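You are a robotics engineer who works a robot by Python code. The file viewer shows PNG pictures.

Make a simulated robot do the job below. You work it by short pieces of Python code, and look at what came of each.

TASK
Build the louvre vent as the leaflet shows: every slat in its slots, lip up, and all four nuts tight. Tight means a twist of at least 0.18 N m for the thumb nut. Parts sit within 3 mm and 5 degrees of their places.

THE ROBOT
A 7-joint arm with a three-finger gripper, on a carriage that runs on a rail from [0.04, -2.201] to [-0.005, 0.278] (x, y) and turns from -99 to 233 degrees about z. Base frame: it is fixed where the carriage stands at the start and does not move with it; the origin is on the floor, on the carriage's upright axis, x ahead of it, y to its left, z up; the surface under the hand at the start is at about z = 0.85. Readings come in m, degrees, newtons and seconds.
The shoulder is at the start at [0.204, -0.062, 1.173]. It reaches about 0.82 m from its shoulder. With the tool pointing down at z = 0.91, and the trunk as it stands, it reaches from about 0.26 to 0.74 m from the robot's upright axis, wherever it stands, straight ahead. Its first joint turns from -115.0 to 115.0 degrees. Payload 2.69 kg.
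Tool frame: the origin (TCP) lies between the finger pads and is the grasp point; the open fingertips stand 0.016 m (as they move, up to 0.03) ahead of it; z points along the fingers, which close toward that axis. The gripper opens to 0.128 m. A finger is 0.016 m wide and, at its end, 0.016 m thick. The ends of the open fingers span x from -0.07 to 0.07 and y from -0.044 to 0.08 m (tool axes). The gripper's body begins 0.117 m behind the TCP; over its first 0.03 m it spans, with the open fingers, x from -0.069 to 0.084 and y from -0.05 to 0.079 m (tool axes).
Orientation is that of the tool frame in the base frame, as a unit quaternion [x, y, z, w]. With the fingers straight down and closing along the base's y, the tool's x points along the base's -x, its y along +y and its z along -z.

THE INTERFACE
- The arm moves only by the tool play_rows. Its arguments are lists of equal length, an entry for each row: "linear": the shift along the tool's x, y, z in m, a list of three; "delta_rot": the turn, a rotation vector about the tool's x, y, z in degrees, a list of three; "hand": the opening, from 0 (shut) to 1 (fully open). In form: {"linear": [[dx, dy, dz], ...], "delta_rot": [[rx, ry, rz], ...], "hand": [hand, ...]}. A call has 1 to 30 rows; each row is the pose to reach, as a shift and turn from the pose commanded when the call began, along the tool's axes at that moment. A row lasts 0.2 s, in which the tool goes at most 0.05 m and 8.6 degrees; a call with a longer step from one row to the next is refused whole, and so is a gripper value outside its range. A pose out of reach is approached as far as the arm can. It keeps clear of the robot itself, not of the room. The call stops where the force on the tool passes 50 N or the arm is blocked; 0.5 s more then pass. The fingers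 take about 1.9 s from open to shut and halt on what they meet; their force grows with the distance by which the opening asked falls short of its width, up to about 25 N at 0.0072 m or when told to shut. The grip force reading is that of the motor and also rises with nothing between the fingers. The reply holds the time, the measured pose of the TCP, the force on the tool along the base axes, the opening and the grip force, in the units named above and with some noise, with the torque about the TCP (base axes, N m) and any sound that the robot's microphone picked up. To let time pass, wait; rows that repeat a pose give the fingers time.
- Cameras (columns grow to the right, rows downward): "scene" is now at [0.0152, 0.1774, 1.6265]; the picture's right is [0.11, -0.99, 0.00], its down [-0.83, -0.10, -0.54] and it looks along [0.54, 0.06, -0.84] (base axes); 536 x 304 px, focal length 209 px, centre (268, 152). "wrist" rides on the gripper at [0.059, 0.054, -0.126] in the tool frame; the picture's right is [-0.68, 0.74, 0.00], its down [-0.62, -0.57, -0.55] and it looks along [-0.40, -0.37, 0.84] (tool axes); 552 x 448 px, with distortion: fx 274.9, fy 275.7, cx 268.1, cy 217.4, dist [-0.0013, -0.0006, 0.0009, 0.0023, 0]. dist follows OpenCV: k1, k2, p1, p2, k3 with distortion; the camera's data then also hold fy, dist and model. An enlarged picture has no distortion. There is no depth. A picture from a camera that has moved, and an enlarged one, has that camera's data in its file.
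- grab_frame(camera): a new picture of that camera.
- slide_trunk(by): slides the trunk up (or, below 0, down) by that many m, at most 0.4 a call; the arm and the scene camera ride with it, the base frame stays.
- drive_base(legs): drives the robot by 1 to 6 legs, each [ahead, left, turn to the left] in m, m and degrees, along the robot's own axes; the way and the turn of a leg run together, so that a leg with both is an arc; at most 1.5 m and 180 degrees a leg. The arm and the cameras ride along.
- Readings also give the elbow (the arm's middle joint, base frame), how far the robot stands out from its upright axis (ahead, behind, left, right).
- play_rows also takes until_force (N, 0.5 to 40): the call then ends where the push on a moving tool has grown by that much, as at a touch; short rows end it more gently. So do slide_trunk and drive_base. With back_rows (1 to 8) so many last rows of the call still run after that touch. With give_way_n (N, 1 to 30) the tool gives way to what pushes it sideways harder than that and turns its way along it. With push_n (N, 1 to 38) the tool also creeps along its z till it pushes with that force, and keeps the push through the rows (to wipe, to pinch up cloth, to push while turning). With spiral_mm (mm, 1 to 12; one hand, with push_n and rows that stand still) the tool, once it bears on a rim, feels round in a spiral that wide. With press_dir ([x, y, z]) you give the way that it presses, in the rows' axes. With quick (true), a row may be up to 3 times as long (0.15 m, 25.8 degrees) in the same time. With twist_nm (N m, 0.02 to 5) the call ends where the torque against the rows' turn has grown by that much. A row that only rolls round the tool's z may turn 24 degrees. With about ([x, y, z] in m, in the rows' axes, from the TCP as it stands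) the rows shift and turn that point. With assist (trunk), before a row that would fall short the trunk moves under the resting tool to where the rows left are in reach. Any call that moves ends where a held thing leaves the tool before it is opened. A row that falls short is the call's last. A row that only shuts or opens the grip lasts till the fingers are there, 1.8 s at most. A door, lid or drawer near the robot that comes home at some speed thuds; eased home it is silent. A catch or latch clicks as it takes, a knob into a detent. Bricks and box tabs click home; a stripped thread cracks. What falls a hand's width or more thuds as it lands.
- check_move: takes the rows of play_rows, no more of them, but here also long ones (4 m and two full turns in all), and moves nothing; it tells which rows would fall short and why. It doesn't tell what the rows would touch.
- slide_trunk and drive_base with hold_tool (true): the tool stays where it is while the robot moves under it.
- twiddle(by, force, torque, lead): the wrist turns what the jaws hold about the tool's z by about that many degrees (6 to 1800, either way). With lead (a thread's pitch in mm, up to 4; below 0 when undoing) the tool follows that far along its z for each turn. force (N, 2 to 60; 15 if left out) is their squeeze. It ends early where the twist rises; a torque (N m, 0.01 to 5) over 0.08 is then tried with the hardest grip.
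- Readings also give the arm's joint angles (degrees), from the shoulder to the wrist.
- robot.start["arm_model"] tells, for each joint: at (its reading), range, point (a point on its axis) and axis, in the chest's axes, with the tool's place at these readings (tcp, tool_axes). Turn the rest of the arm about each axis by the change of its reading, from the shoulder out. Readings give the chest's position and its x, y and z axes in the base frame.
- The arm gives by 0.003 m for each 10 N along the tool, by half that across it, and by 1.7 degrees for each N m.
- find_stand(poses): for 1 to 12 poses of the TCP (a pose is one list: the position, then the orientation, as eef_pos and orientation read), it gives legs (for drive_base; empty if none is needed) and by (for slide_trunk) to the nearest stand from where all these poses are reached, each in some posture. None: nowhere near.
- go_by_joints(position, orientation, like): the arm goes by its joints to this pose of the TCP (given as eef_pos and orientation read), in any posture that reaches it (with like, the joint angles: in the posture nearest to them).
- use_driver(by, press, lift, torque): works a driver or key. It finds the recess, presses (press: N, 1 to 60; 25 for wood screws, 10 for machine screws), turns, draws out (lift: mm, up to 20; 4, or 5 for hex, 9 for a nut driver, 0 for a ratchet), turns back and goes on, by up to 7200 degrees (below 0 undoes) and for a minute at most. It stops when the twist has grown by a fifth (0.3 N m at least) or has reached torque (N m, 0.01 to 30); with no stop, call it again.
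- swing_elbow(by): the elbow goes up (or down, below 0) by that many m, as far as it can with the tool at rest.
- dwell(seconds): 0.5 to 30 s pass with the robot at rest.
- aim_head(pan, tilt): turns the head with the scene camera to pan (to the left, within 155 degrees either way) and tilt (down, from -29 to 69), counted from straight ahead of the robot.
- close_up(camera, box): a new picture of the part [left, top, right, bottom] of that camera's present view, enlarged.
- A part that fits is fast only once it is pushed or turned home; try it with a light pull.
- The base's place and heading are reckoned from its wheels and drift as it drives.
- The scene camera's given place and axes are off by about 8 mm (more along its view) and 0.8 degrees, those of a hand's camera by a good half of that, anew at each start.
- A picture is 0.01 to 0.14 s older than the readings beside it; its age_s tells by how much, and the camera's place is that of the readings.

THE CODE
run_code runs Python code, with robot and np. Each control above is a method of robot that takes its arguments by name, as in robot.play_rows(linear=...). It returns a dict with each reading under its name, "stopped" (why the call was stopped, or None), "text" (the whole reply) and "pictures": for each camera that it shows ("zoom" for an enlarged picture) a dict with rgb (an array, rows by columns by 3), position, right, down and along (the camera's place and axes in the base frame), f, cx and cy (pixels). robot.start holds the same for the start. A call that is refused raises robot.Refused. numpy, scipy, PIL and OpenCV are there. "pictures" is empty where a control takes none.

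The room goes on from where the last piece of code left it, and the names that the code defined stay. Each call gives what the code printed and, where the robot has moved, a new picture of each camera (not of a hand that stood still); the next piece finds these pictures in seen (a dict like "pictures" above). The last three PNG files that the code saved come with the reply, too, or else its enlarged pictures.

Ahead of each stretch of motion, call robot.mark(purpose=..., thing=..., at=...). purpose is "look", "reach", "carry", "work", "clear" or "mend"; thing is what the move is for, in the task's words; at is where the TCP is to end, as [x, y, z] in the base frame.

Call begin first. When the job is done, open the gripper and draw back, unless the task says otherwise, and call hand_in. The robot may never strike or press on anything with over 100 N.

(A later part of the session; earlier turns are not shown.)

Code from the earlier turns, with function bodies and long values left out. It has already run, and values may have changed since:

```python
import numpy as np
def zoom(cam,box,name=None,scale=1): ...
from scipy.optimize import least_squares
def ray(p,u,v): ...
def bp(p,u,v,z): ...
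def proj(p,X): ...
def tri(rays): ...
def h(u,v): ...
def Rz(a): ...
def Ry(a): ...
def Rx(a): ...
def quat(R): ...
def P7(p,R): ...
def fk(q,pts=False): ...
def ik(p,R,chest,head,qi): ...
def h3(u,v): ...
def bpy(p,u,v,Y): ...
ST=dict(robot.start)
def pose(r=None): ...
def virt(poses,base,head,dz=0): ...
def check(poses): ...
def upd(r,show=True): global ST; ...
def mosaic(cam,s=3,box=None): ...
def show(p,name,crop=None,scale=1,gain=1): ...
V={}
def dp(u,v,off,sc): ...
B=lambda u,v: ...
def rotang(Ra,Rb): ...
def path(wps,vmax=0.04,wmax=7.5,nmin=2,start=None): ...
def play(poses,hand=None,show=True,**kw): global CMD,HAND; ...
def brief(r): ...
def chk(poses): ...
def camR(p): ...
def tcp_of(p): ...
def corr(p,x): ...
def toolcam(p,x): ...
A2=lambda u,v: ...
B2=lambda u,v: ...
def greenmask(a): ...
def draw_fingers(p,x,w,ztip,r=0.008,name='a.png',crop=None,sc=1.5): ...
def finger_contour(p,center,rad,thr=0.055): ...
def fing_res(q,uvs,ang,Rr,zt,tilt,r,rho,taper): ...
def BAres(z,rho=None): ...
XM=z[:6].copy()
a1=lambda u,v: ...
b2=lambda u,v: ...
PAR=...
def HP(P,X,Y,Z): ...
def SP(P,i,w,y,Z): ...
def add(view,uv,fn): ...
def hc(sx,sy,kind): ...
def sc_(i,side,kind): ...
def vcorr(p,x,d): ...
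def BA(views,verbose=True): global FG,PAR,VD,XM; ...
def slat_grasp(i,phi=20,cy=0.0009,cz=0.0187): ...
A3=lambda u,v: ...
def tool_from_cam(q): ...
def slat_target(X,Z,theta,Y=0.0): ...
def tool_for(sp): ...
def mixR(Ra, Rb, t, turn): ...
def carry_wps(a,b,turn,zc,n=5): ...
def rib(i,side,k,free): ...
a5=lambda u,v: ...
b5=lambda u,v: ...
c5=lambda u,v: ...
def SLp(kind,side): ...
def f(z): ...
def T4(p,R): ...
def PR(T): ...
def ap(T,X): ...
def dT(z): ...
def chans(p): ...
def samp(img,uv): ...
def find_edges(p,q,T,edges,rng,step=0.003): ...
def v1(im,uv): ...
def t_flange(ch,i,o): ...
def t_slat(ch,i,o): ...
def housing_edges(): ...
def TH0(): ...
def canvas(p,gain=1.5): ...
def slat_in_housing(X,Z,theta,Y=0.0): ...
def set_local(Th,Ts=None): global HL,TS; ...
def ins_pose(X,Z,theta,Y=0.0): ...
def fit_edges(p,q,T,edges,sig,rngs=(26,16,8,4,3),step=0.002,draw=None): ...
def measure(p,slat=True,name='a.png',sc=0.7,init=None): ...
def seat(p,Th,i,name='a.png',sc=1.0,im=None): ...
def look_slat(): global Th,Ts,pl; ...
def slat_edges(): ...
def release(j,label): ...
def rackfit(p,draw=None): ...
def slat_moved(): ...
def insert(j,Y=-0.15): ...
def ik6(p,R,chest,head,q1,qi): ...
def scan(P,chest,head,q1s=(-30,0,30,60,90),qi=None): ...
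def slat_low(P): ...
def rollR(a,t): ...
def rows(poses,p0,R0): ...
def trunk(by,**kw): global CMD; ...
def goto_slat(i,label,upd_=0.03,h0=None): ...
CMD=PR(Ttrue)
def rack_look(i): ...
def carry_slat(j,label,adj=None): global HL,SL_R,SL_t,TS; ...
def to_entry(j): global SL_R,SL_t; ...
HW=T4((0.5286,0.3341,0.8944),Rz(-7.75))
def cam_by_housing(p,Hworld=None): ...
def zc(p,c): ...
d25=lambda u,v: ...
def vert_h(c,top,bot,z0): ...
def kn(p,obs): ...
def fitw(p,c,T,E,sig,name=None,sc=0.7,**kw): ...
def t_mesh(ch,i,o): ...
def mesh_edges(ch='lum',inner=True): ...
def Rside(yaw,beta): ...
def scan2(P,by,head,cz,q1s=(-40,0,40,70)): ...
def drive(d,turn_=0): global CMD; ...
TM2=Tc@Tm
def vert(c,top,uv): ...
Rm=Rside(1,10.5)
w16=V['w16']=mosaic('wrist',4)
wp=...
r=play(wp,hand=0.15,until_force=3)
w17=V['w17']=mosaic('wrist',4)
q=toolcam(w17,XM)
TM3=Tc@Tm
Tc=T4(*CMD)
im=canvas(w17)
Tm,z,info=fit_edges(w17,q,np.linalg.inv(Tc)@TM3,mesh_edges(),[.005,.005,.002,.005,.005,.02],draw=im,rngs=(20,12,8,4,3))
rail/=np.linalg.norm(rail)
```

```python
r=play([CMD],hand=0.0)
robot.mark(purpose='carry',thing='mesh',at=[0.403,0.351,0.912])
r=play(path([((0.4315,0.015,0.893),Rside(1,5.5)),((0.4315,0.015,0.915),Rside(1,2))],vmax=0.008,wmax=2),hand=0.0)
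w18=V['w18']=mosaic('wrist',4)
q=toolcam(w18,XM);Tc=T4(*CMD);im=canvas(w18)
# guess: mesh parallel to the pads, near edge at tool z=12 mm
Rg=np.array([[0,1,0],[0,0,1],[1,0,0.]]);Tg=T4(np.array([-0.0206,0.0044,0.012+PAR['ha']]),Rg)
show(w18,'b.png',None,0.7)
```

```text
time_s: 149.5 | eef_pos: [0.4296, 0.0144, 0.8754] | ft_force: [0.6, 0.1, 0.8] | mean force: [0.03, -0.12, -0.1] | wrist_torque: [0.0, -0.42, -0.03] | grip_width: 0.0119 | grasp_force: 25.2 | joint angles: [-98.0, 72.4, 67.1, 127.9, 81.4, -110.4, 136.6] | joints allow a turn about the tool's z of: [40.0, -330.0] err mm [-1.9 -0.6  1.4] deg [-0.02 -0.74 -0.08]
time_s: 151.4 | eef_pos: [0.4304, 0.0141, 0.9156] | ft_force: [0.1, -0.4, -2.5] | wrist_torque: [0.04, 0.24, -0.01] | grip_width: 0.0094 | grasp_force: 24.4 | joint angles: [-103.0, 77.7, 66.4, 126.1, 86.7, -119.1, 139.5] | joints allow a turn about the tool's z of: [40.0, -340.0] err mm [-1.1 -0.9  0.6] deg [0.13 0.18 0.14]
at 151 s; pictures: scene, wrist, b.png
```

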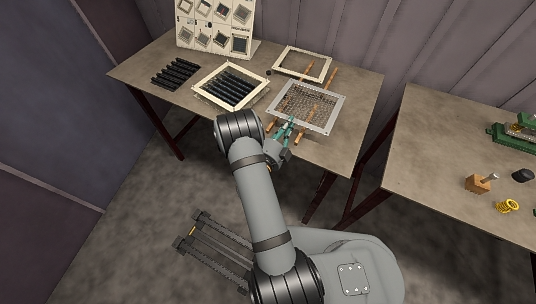

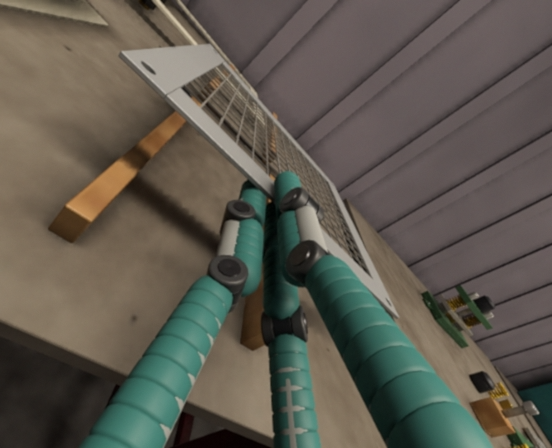

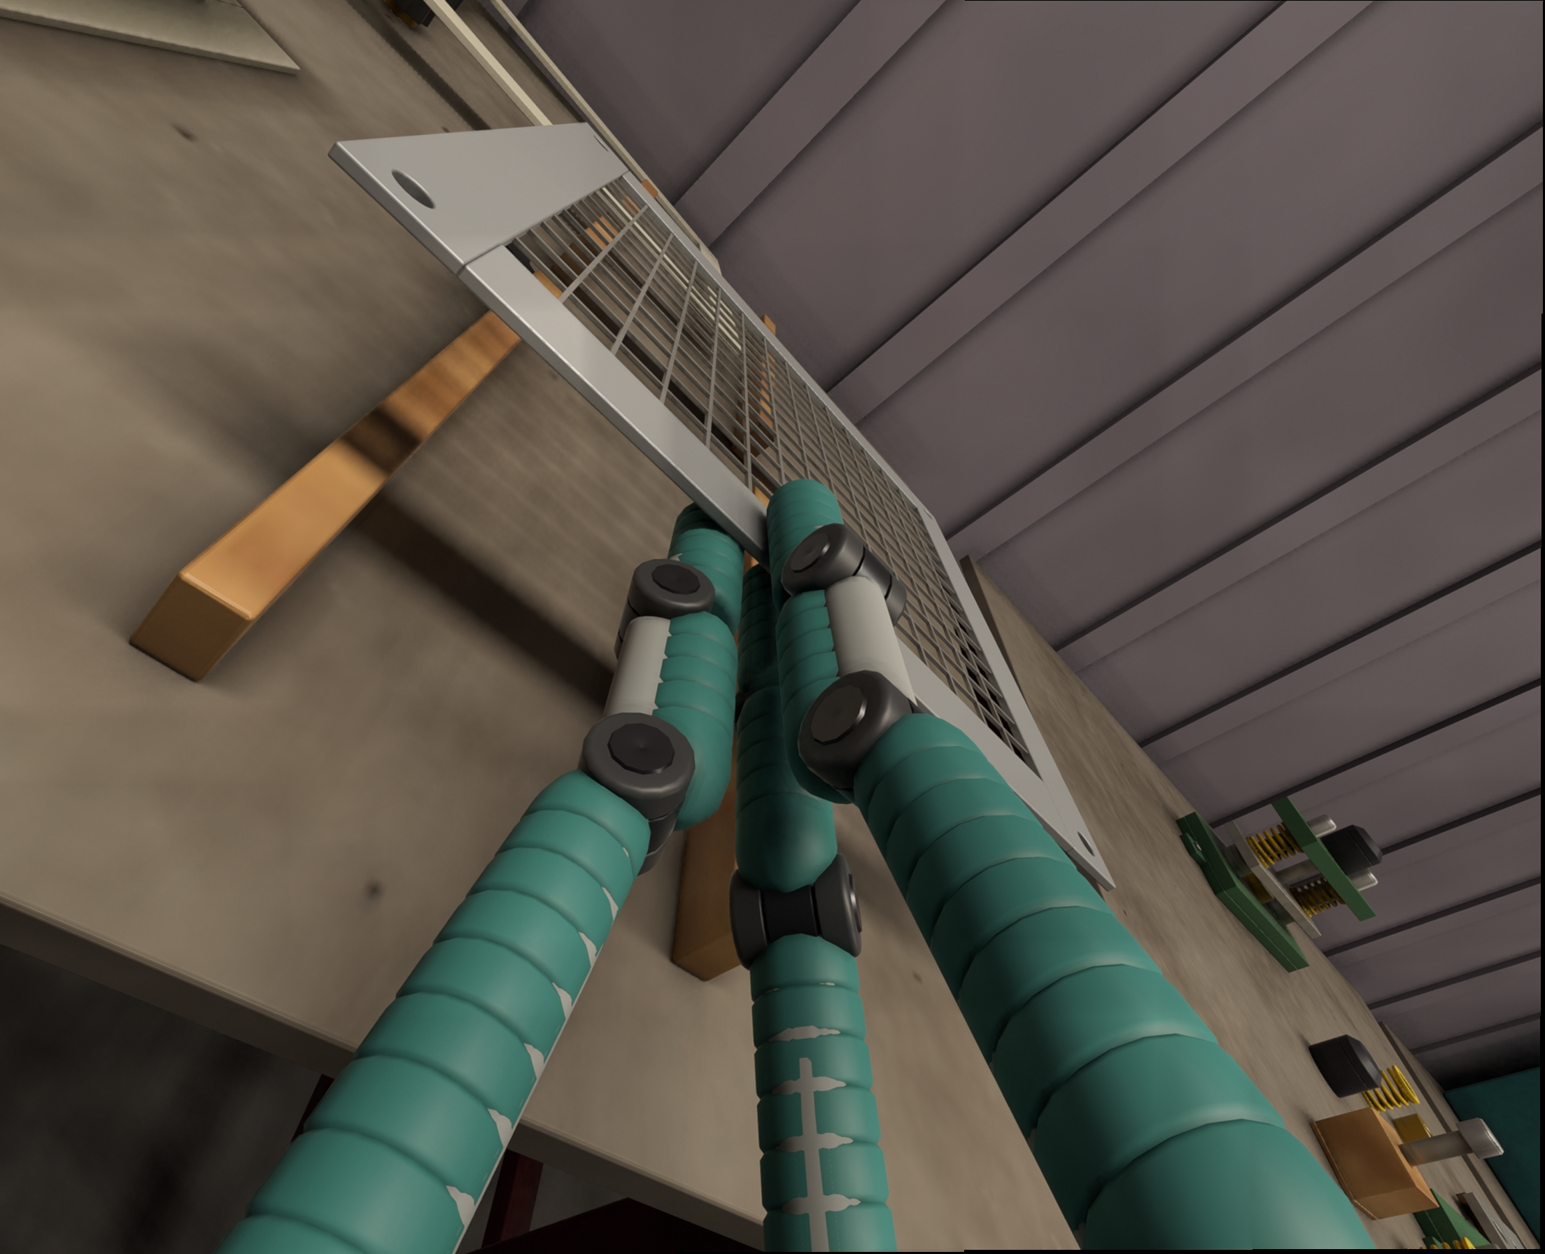

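```python
im=canvas(w18)
# rough fit from corners first
pts3=np.array([[-PAR['ha'],PAR['hb'],0],[PAR['ha'],PAR['hb'],0],[PAR['ha'],-PAR['hb'],0],[-PAR['ha'],-PAR['hb'],0],[-0.1085,0.1136,0],[-0.1085,-0.1136,0]])
uv=np.array([dp(u,v,(0,0),0.7) for u,v in[(337,141),(587,123),(935,517),(1114,884),(412,188),(1085,843)]])
z=least_squares(lambda z:(proj(q,ap(Tg@dT(z),pts3))-uv).ravel(),np.zeros(6),x_scale=0.001).x
print(z[:3]*1000,np.degrees(z[3:]))
TMt,z,info=fit_edges(w18,q,Tg@dT(z),mesh_edges(),[.005,.005,.002,.02,.02,.02],draw=im,rngs=(6,4,3))
print(z[:3]*1000,np.degrees(z[3:]),info);print(TMt);W=Tc@TMt;print(W)
cor=np.array([[sx*PAR['ha'],sy*PAR['hb'],-0.0027] for sx in(-1,1) for sy in(1,-1)])
print(ap(W,cor));print('near edge in tool',ap(TMt,[-PAR['ha'],0.02,0]))
show(im,'a.png',None,0.7)
```

```text
[ 0.6762  0.654  -1.9492] [0.1594 1.3241 0.021 ]
[-1.7076  0.0659  0.1664] [0.0802 0.0707 0.1765] {0: (72, 0.9), 1: (77, 0.1), 2: (85, 1.2), 3: (56, 0.1), 4: (38, 0.6), 5: (83, 0.5), 6: (50, 1.6), 7: (55, 1.0)}
[[ 0.0035  1.     -0.0042 -0.0199]
 [-0.0243  0.0043  0.9997  0.0027]
 [ 0.9997 -0.0034  0.0243  0.1293]
 [ 0.      0.      0.      1.    ]]
[[ 0.998  -0.0207  0.0593  0.5611]
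 [ 0.0209  0.9998 -0.0031 -0.0026]
 [-0.0592  0.0044  0.9982  0.9131]
 [ 0.      0.      0.      1.    ]]
[[ 0.4403  0.1179  0.918 ]
 [ 0.4454 -0.1281  0.9169]
 [ 0.6765  0.1228  0.904 ]
 [ 0.6815 -0.1231  0.9029]]
near edge in tool [-0.0003  0.0056  0.0109]
at 151 s; pictures: a.png
```

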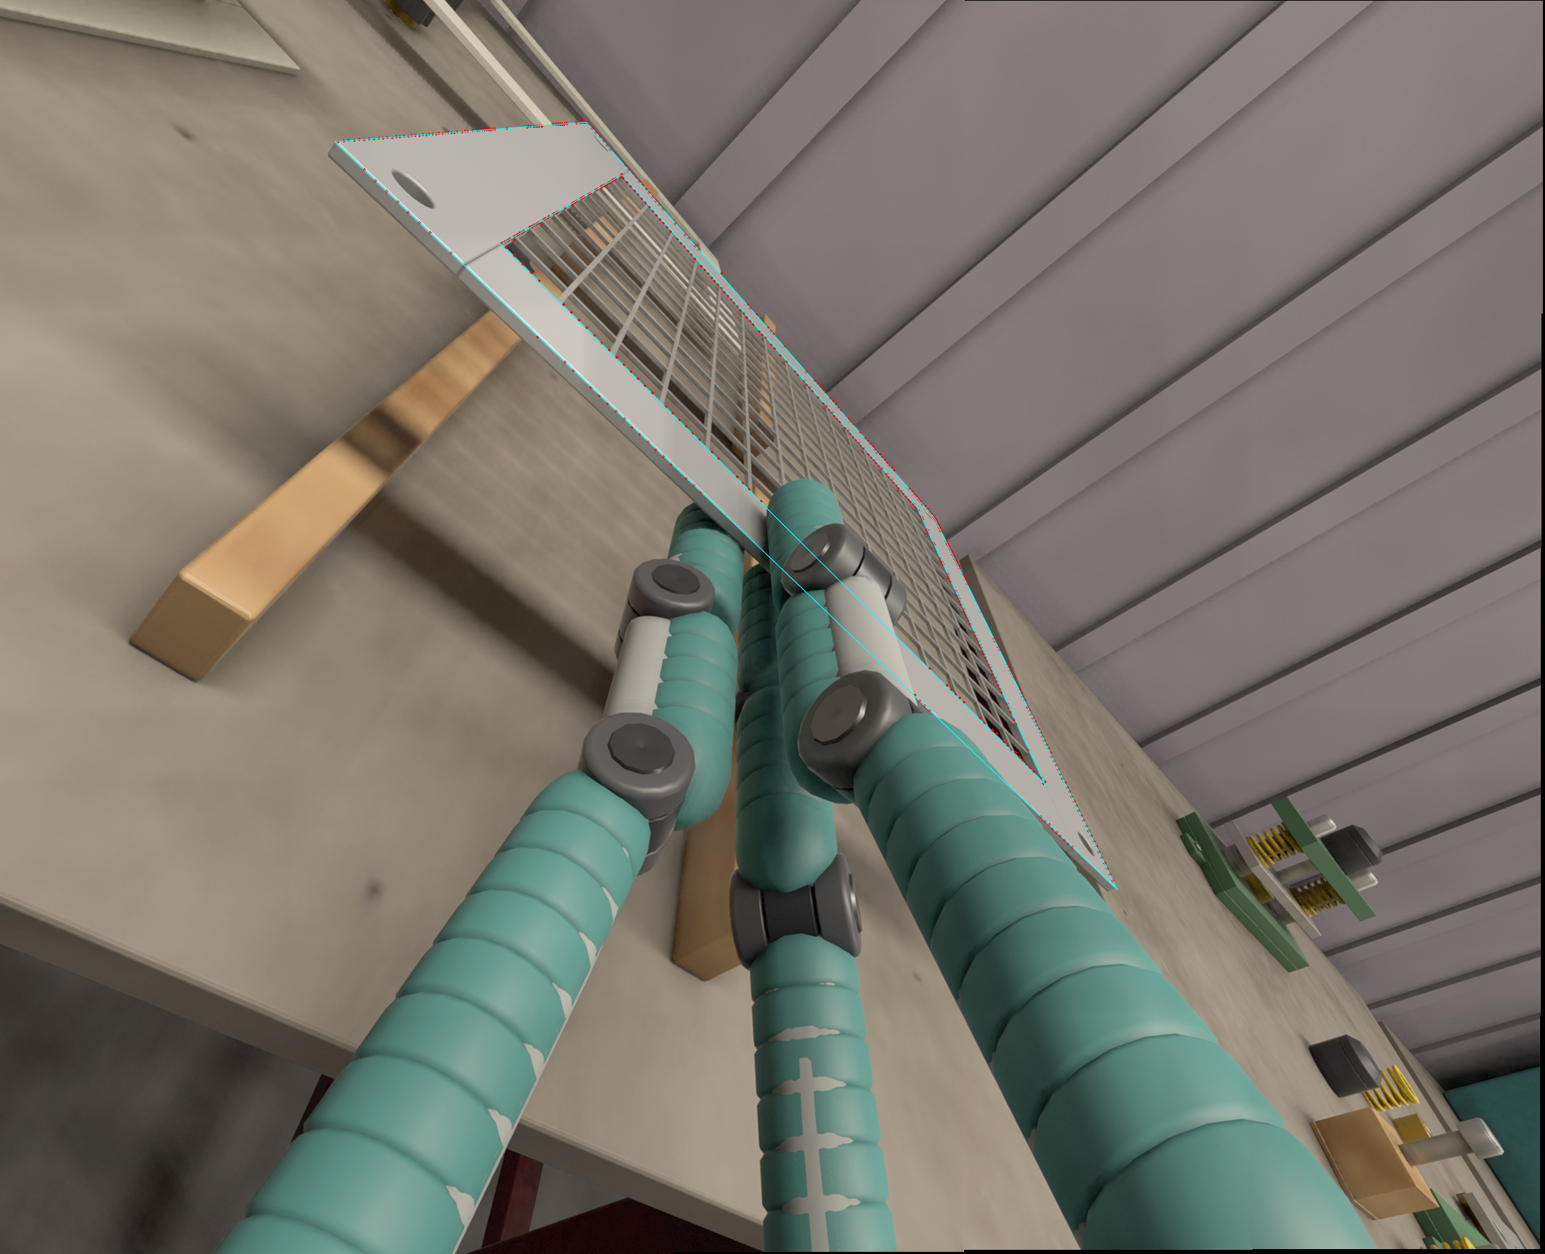

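```python
def tcp_for(Tpart,Tpt): return Tpart@np.linalg.inv(Tpt)
Tt=tcp_for(T4(HW[:3,3]+[0,0,0.068],Rz(-7.75)@Ry(3.4)),TMt);print(Tt)
dd=0.33;Pc=Tt[:3,3]-dd*rail;Rc=Tt[:3,:3]
pp=path([((0.4300,0.015,0.935),mixR(CMD[1],Rc,0.1) if False else CMD[1]),(Pc,Rc)],vmax=0.018,wmax=3)
print(len(pp),[round(ap(T4(*p)@TMt,cor)[:,2].min(),3) for p in pp]);print(chk(pp))
print(ST.get('elbow'),[k for k in ST.keys()])
```

```text
[[ 0.138   0.0353  0.9898  0.4033]
 [ 0.9904 -0.0005 -0.1381  0.3716]
 [-0.0044  0.9994 -0.035   0.9642]
 [ 0.      0.      0.      1.    ]]
7 [0.907, 0.919, 0.93, 0.94, 0.948, 0.952, 0.953]
every row is in reach
[0.1594, 0.0218, 1.1623] ['stopped', 'text', 'time_s', 'eef_pos', 'orientation', 'ft_force', 'wrist_torque', 'grip_width', 'grasp_force', 'joint angles', 'elbow', "joints allow a turn about the tool's z of", 'trunk travel left (down, up)', 'robot x, y, heading', 'stands out', 'chest position', 'chest axes', 'head pan, tilt', 'pictures']
at 151 s; pictures: scene, wrist
```

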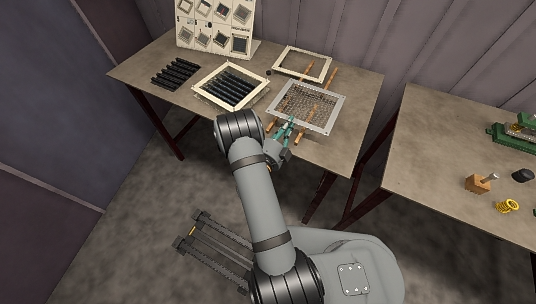

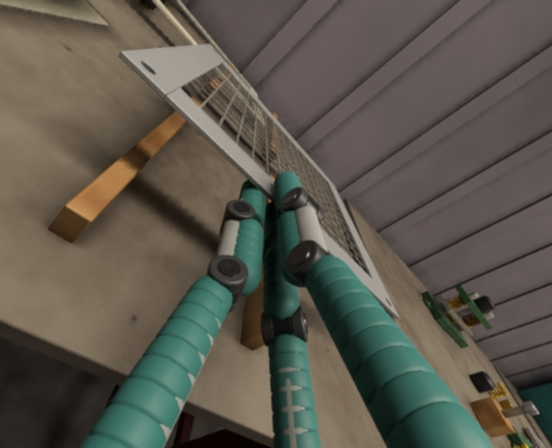

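```python
dd=0.35;Pc=Tt[:3,3]-dd*rail
robot.mark(purpose='carry',thing='mesh',at=[0.403,0.372,0.912])
r=play(path([((0.4290,0.015,0.935),CMD[1]),(Pc,Rc)],vmax=0.016,wmax=2.5),hand=0.0)
w=mosaic('wrist',2);q2=toolcam(w,XM)
T_,z,info=fit_edges(w,q2,TMt,mesh_edges(),[.005,.005,.002,.02,.02,.02],rngs=(8,4,3,2))
print(z[:3]*1000,np.degrees(z[3:]));low=ap(T4(*CMD)@T_,cor)[:,2].min();print(low)
if low>0.94 and r['stopped'] is None:
    r=drive(dd*rail[:2])
    w19=V['w19']=mosaic('wrist',4);show(w19,'b.png',None,0.7)
```

```text
time_s: 153.2 | eef_pos: [0.4079, 0.0211, 0.9649] | ft_force: [-0.8, 0.3, -2.0] | wrist_torque: [0.06, 0.28, 0.0] | grip_width: 0.0094 | grasp_force: 24.8 | joint angles: [-103.0, 68.0, 56.4, 124.9, 98.8, -107.5, 125.3] | joints allow a turn about the tool's z of: [50.0, -310.0] err mm [-1.8 -0.6  0.7] deg [ 0.06 -0.02  0.42]
[-0.4096  0.0707  0.2743] [-0.0991 -0.0878 -0.0027]
0.9529554695992466
time_s: 155.8 | eef_pos: [0.3982, 0.3689, 0.9643] | ft_force: [0.0, -0.2, -1.7] | wrist_torque: [0.09, 0.27, 0.01] | grip_width: 0.0094 | grasp_force: 25.3 | joint angles: [-103.0, 68.0, 56.4, 124.9, 98.8, -107.5, 125.3] chest [-0.0003  0.0103  1.0782] 22.228053057193637 err [-2.   1.1  0.1]
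at 156 s; pictures: scene, wrist, b.png
```

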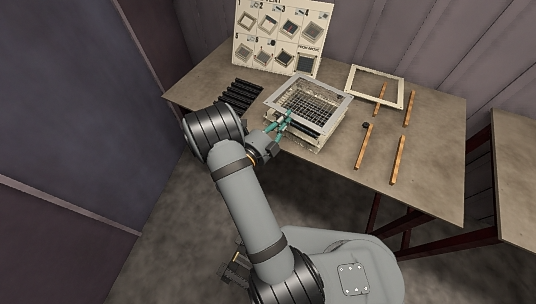

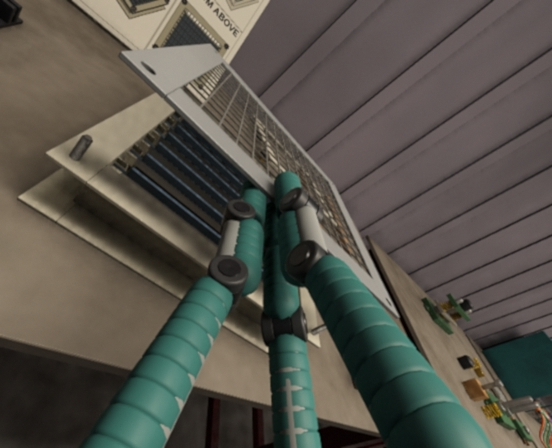

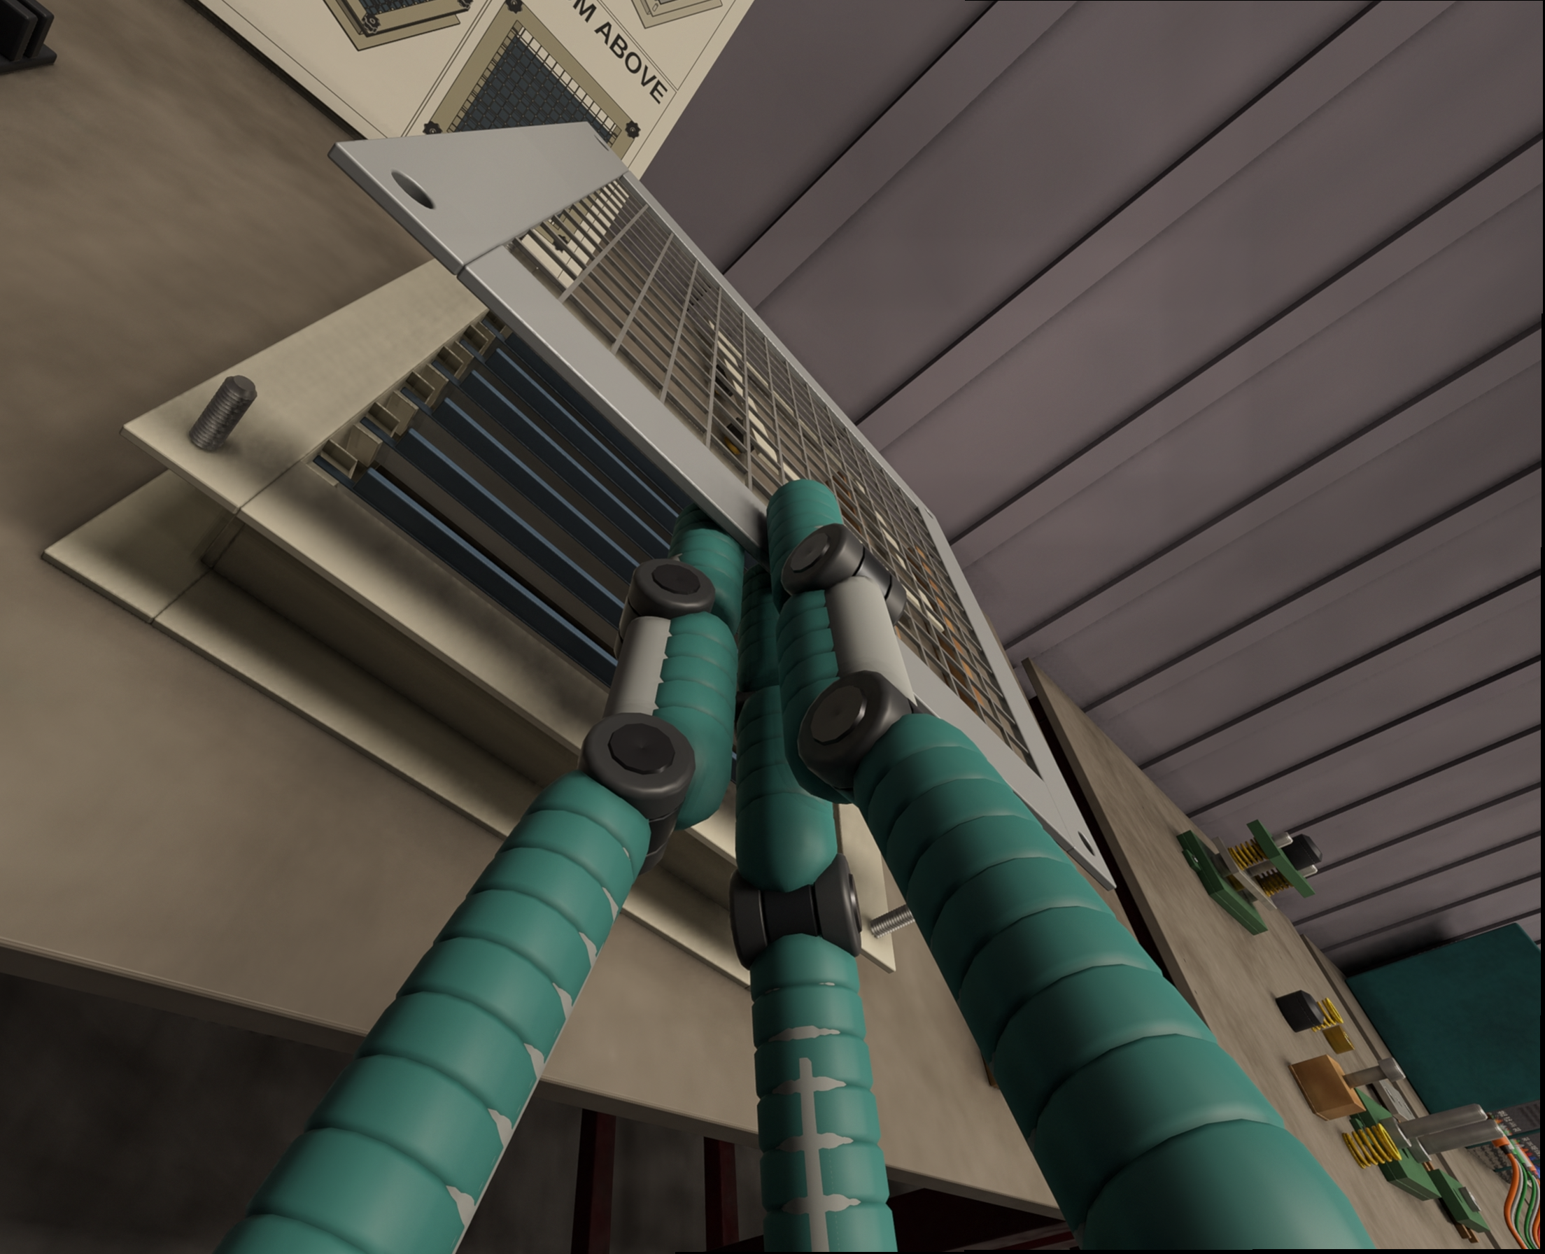

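```python
q=toolcam(w19,XM);Tc=T4(*CMD);im=canvas(w19)
TMt2,z,info=fit_edges(w19,q,TMt,mesh_edges(),[.005,.005,.002,.02,.02,.02],rngs=(6,4,3),draw=im);print(z[:3]*1000,np.degrees(z[3:]),info)
Th,z,info=fit_edges(w19,q,np.linalg.inv(Tc)@HW,housing_edges(),[.005,.005,.003,.005,.005,.02],draw=im);print(z[:3]*1000,np.degrees(z[3:]),info)
rel=np.linalg.inv(Th)@TMt2;print(rel)
show(im,'a.png',None,0.7)
s3=V['s3']=mosaic('scene',6,(250,60,370,165));show(s3,'b.png',None,2)
```

```text
[-0.4258 -0.0274  0.2999] [-0.0473 -0.0848  0.0291] {0: (91, 0.9), 1: (45, 0.3), 2: (82, 1.2), 3: (52, 0.2), 4: (28, 0.6), 5: (83, 0.5), 6: (41, 1.5), 7: (61, 1.2)}
[-0.3855  0.1225  1.195 ] [-0.0774 -0.0274 -0.0763] {0: (3, -1.6), 1: (77, 0.1), 2: (3, -0.4), 3: (65, 0.1), 4: (59, 0.0), 5: (14, 0.1), 7: (3, 0.6)}
[[ 0.9983 -0.0091  0.0583 -0.0024]
 [ 0.0091  1.     -0.     -0.0035]
 [-0.0583  0.0006  0.9983  0.0671]
 [ 0.      0.      0.      1.    ]]
at 156 s; pictures: a.png, b.png
```

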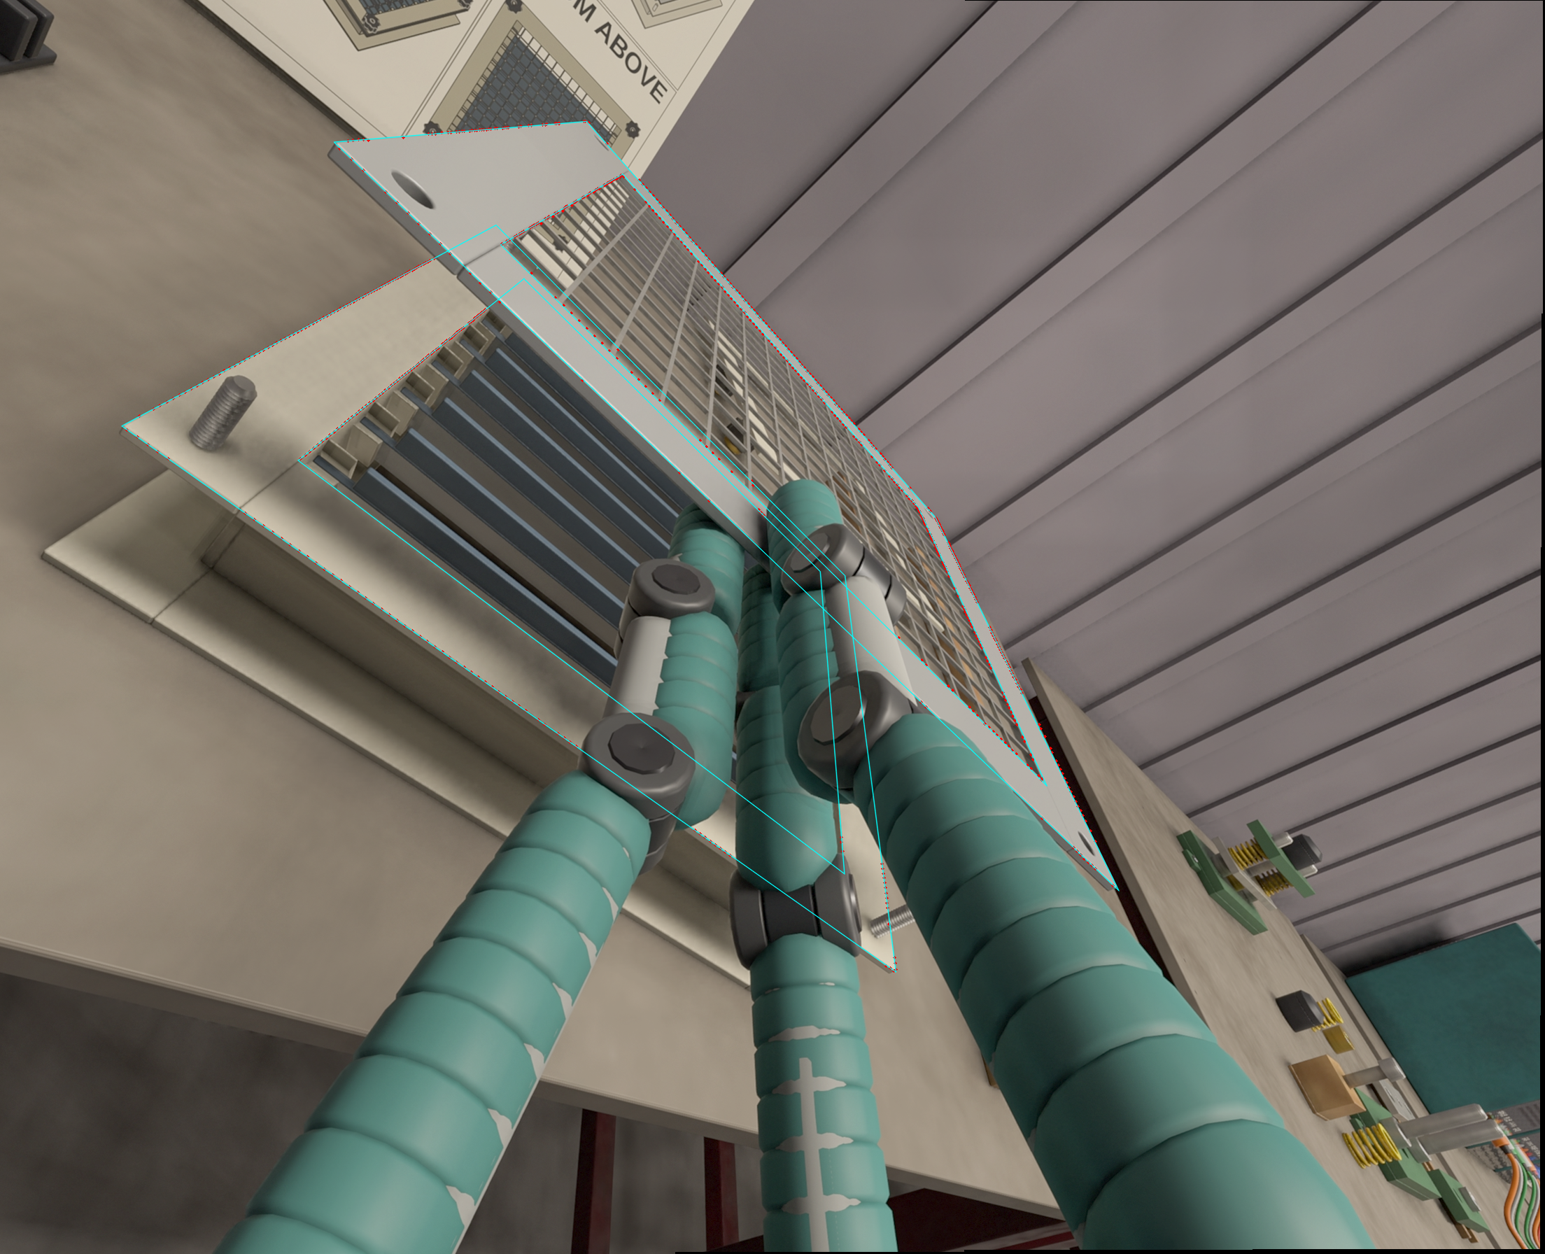

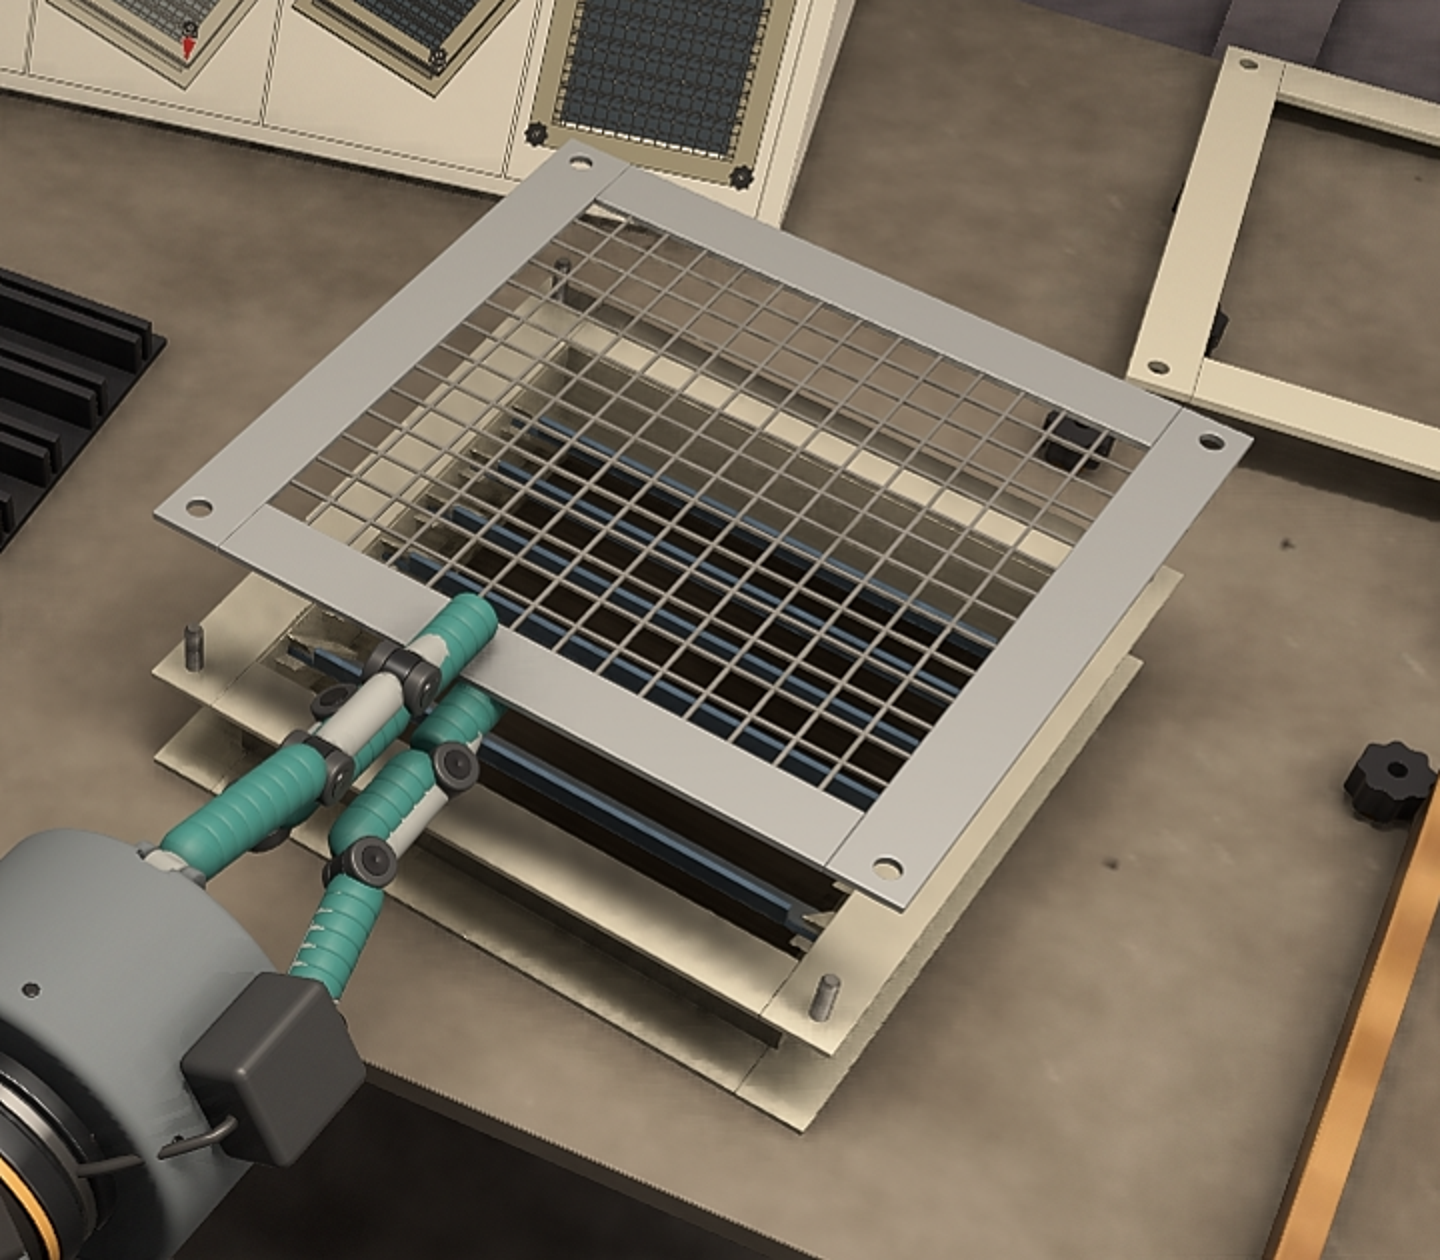

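```python
def t_any(ch,i,o): return True
def t_fl_s(ch,i,o): return v1(ch['blue'],i)<-0.12 and v1(ch['L'],i)>120
def t_me_s(ch,i,o): return v1(ch['blue'],i)>-0.12 and v1(ch['L'],i)>120 and v1(ch['gr'],o)<0.02
def outline(test,ch='lum',inner=True,z=0):
    a,b,w=PAR['ha'],PAR['hb'],PAR['hw'];E=[]
    for s in(1,-1):
        E.append(((s*a,-b,z),(s*a,b,z),(-s,0,0),ch,test));E.append(((-a,s*b,z),(a,s*b,z),(0,-s,0),ch,test))
        if inner: E.append(((s*(a-w),-b+w,z),(s*(a-w),b-w,z),(s,0,0),ch,test));E.append(((-a+w,s*(b-w),z),(a-w,s*(b-w),z),(0,s,0),ch,test))
    return E
HOLES=np.array([[-0.1085,0.1136,0],[-0.1085,-0.1136,0],[0.1085,0.1136,0],[0.1085,-0.1136,0]])
TIP=HOLES+[0,0,0.0174]
D=lambda L,off=(0,0),sc=2:np.array([dp(u,v,off,sc) for u,v in L])
# housing points in the scene picture
P3=np.array([[-PAR['ha'],PAR['hb'],0],[-PAR['ha'],-PAR['hb'],0],[PAR['ha'],-PAR['hb'],0],TIP[0],TIP[1],TIP[2]])
U=D([(151,671),(832,1051),(1184,574),(193,629),(829,981),(562,262)])
Hs=Tc@Th
sol=least_squares(lambda z:np.r_[(proj(s3,ap(Hs@dT(z),P3))-U).ravel(),z[3:5]/0.03],np.zeros(6),x_scale=0.001);print(sol.x,sol.fun.round(1));Hs=Hs@dT(sol.x)
Um=D([(199,507),(887,867),(581,160),(1211,440)])
print((proj(s3,ap(Hs@rel,HOLES))-Um).round(1))
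im=canvas(s3)
Hs2,z,info=fit_edges(s3,s3,Hs,outline(t_fl_s),[.003,.003,.003,.01,.01,.01],rngs=(3,2.5,2),draw=im);print(z[:3]*1000,np.degrees(z[3:]),info)
Ms,z,info=fit_edges(s3,s3,Hs2@rel,outline(t_me_s),[.003,.003,.003,.01,.01,.01],rngs=(4,3,2),draw=im);print(z[:3]*1000,np.degrees(z[3:]),info)
print((proj(s3,ap(Hs2@rel,HOLES))-Um).round(1));print(np.linalg.inv(Hs2)@Ms)
show(im,'a.png',None,2)
```

```text
[-0.0053 -0.0096  0.0206  0.0037 -0.003  -0.0004] [-0.   0.3 -0.8  0.9 -0.4 -0.4 -0.2 -0.4  0.9 -0.8  0.6  0.2  0.1 -0.1]
[[-1.2  0.4]
 [ 0.1  0.3]
 [-1.1  2.3]
 [-0.2  1.4]]
[-1.9104 -0.6458  1.8116] [0.0944 0.031  0.0914] {0: (2, -1.2), 1: (73, 0.1), 2: (60, -0.0), 3: (65, 0.0), 4: (76, 0.1), 5: (107, 0.0), 6: (1, 1.1), 7: (9, 0.1)}
[-0.5408 -0.0001 -0.4959] [-0.0069 -0.0373  0.0076] {4: (1, 0.0)}
[[-2.   0.5]
 [ 0.8  1.2]
 [-1.7  1.7]
 [ 0.4  1.4]]
[[ 0.9983 -0.0092  0.0576 -0.003 ]
 [ 0.0093  1.      0.0001 -0.0035]
 [-0.0576  0.0004  0.9983  0.0667]
 [ 0.      0.      0.      1.    ]]
at 156 s; pictures: a.png
```

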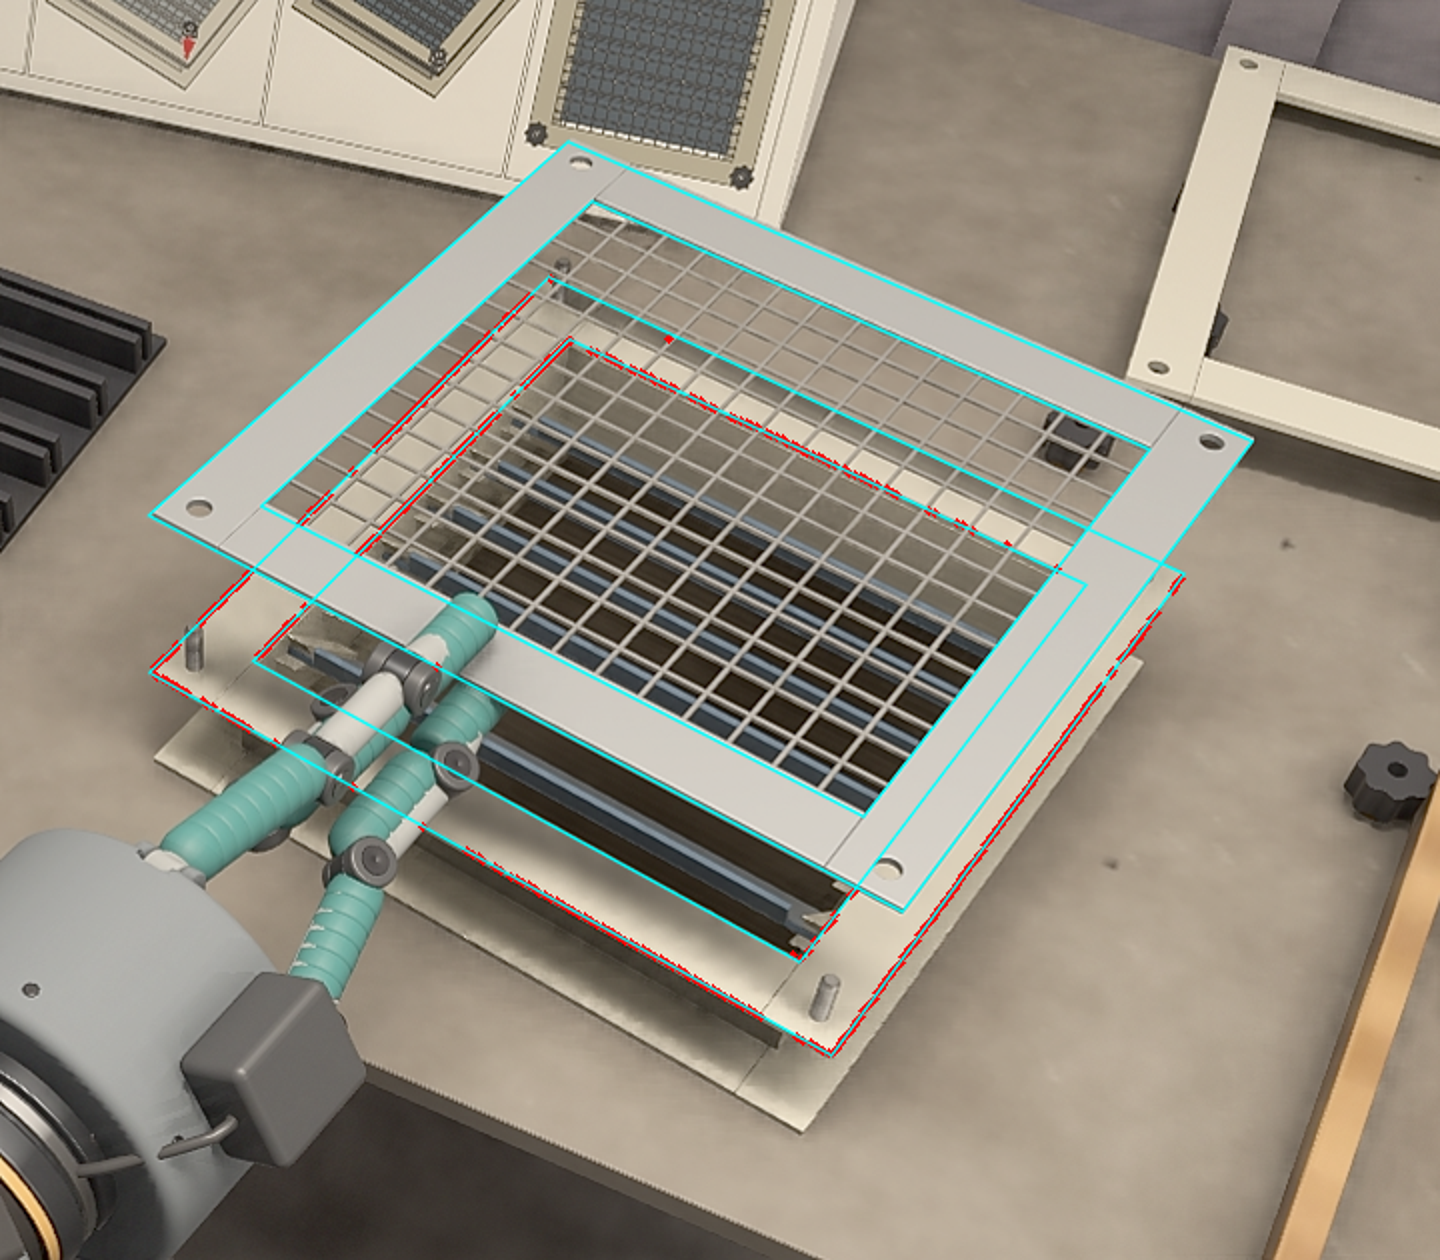

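```python
Hc=Tc@Th   # housing in the commanded frame
Tt=Hc@T4([-0.0005,0,0.0305],Ry(3.4))@np.linalg.inv(TMt2);print(Tt[:3,3])
r=play(path([(Tt[:3,3]+[0,0,0.012],Tt[:3,:3]),(Tt[:3,3],Tt[:3,:3])],vmax=0.012,wmax=2),hand=0.0)
def look_mesh(key):
    global TMt2,Th,rel,Tc,q
    w=V['w'+key]=mosaic('wrist',4);q=toolcam(w,XM);Tc=T4(*CMD);im=canvas(w)
    TMt2,z,info=fit_edges(w,q,TMt2,mesh_edges(),[.005,.005,.002,.02,.02,.02],rngs=(10,6,4,3),draw=im);print('mesh in hand',z[:3]*1000,np.degrees(z[3:]))
    Th,z,info=fit_edges(w,q,np.linalg.inv(Tc)@Hc,housing_edges(),[.003,.003,.002,.002,.002,.01],rngs=(12,8,4,3),draw=im);print('housing',z[:3]*1000,np.degrees(z[3:]),info)
    rel=np.linalg.inv(Th)@TMt2;print('hole bottoms - stud tips mm\n',((ap(rel,HOLES-[0,0,0.0027])-TIP)*1000).round(1))
    show(im,'a.png',None,0.7)
    s=V['s'+key]=mosaic('scene',6,(250,60,370,165));show(s,'b.png',None,2);return w,s
w20,s20=look_mesh('20')
```

```text
[0.4029 0.3721 0.9277]
time_s: 157.5 | eef_pos: [0.4014, 0.3719, 0.9278] | ft_force: [0.7, 0.9, -2.0] | wrist_torque: [0.09, 0.21, -0.02] | grip_width: 0.0094 | grasp_force: 24.9 | joint angles: [-102.6, 67.3, 64.0, 119.2, 100.1, -108.5, 127.7] | joints allow a turn about the tool's z of: [50.0, -310.0] err mm [-1.5 -0.2  0.1] deg [ 0.14 -0.02  0.25]
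mesh in hand [ 0.246  -0.006  -0.0001] [ 0.022  -0.0385  0.0083]
housing [-0.5667 -0.2899 -0.0227] [-0.1331  0.1468  0.0894] {0: (7, -0.7), 1: (24, -0.0), 2: (11, 0.0), 3: (46, -0.0), 4: (41, 0.0), 5: (20, 0.3), 7: (4, 0.1)}
hole bottoms - stud tips mm
 [[ 0.4  0.4 16.8]
 [ 0.1  0.4 16.2]
 [ 0.1  0.1  4.6]
 [-0.3  0.1  4. ]]
at 157 s; pictures: scene, wrist, a.png, b.png
```

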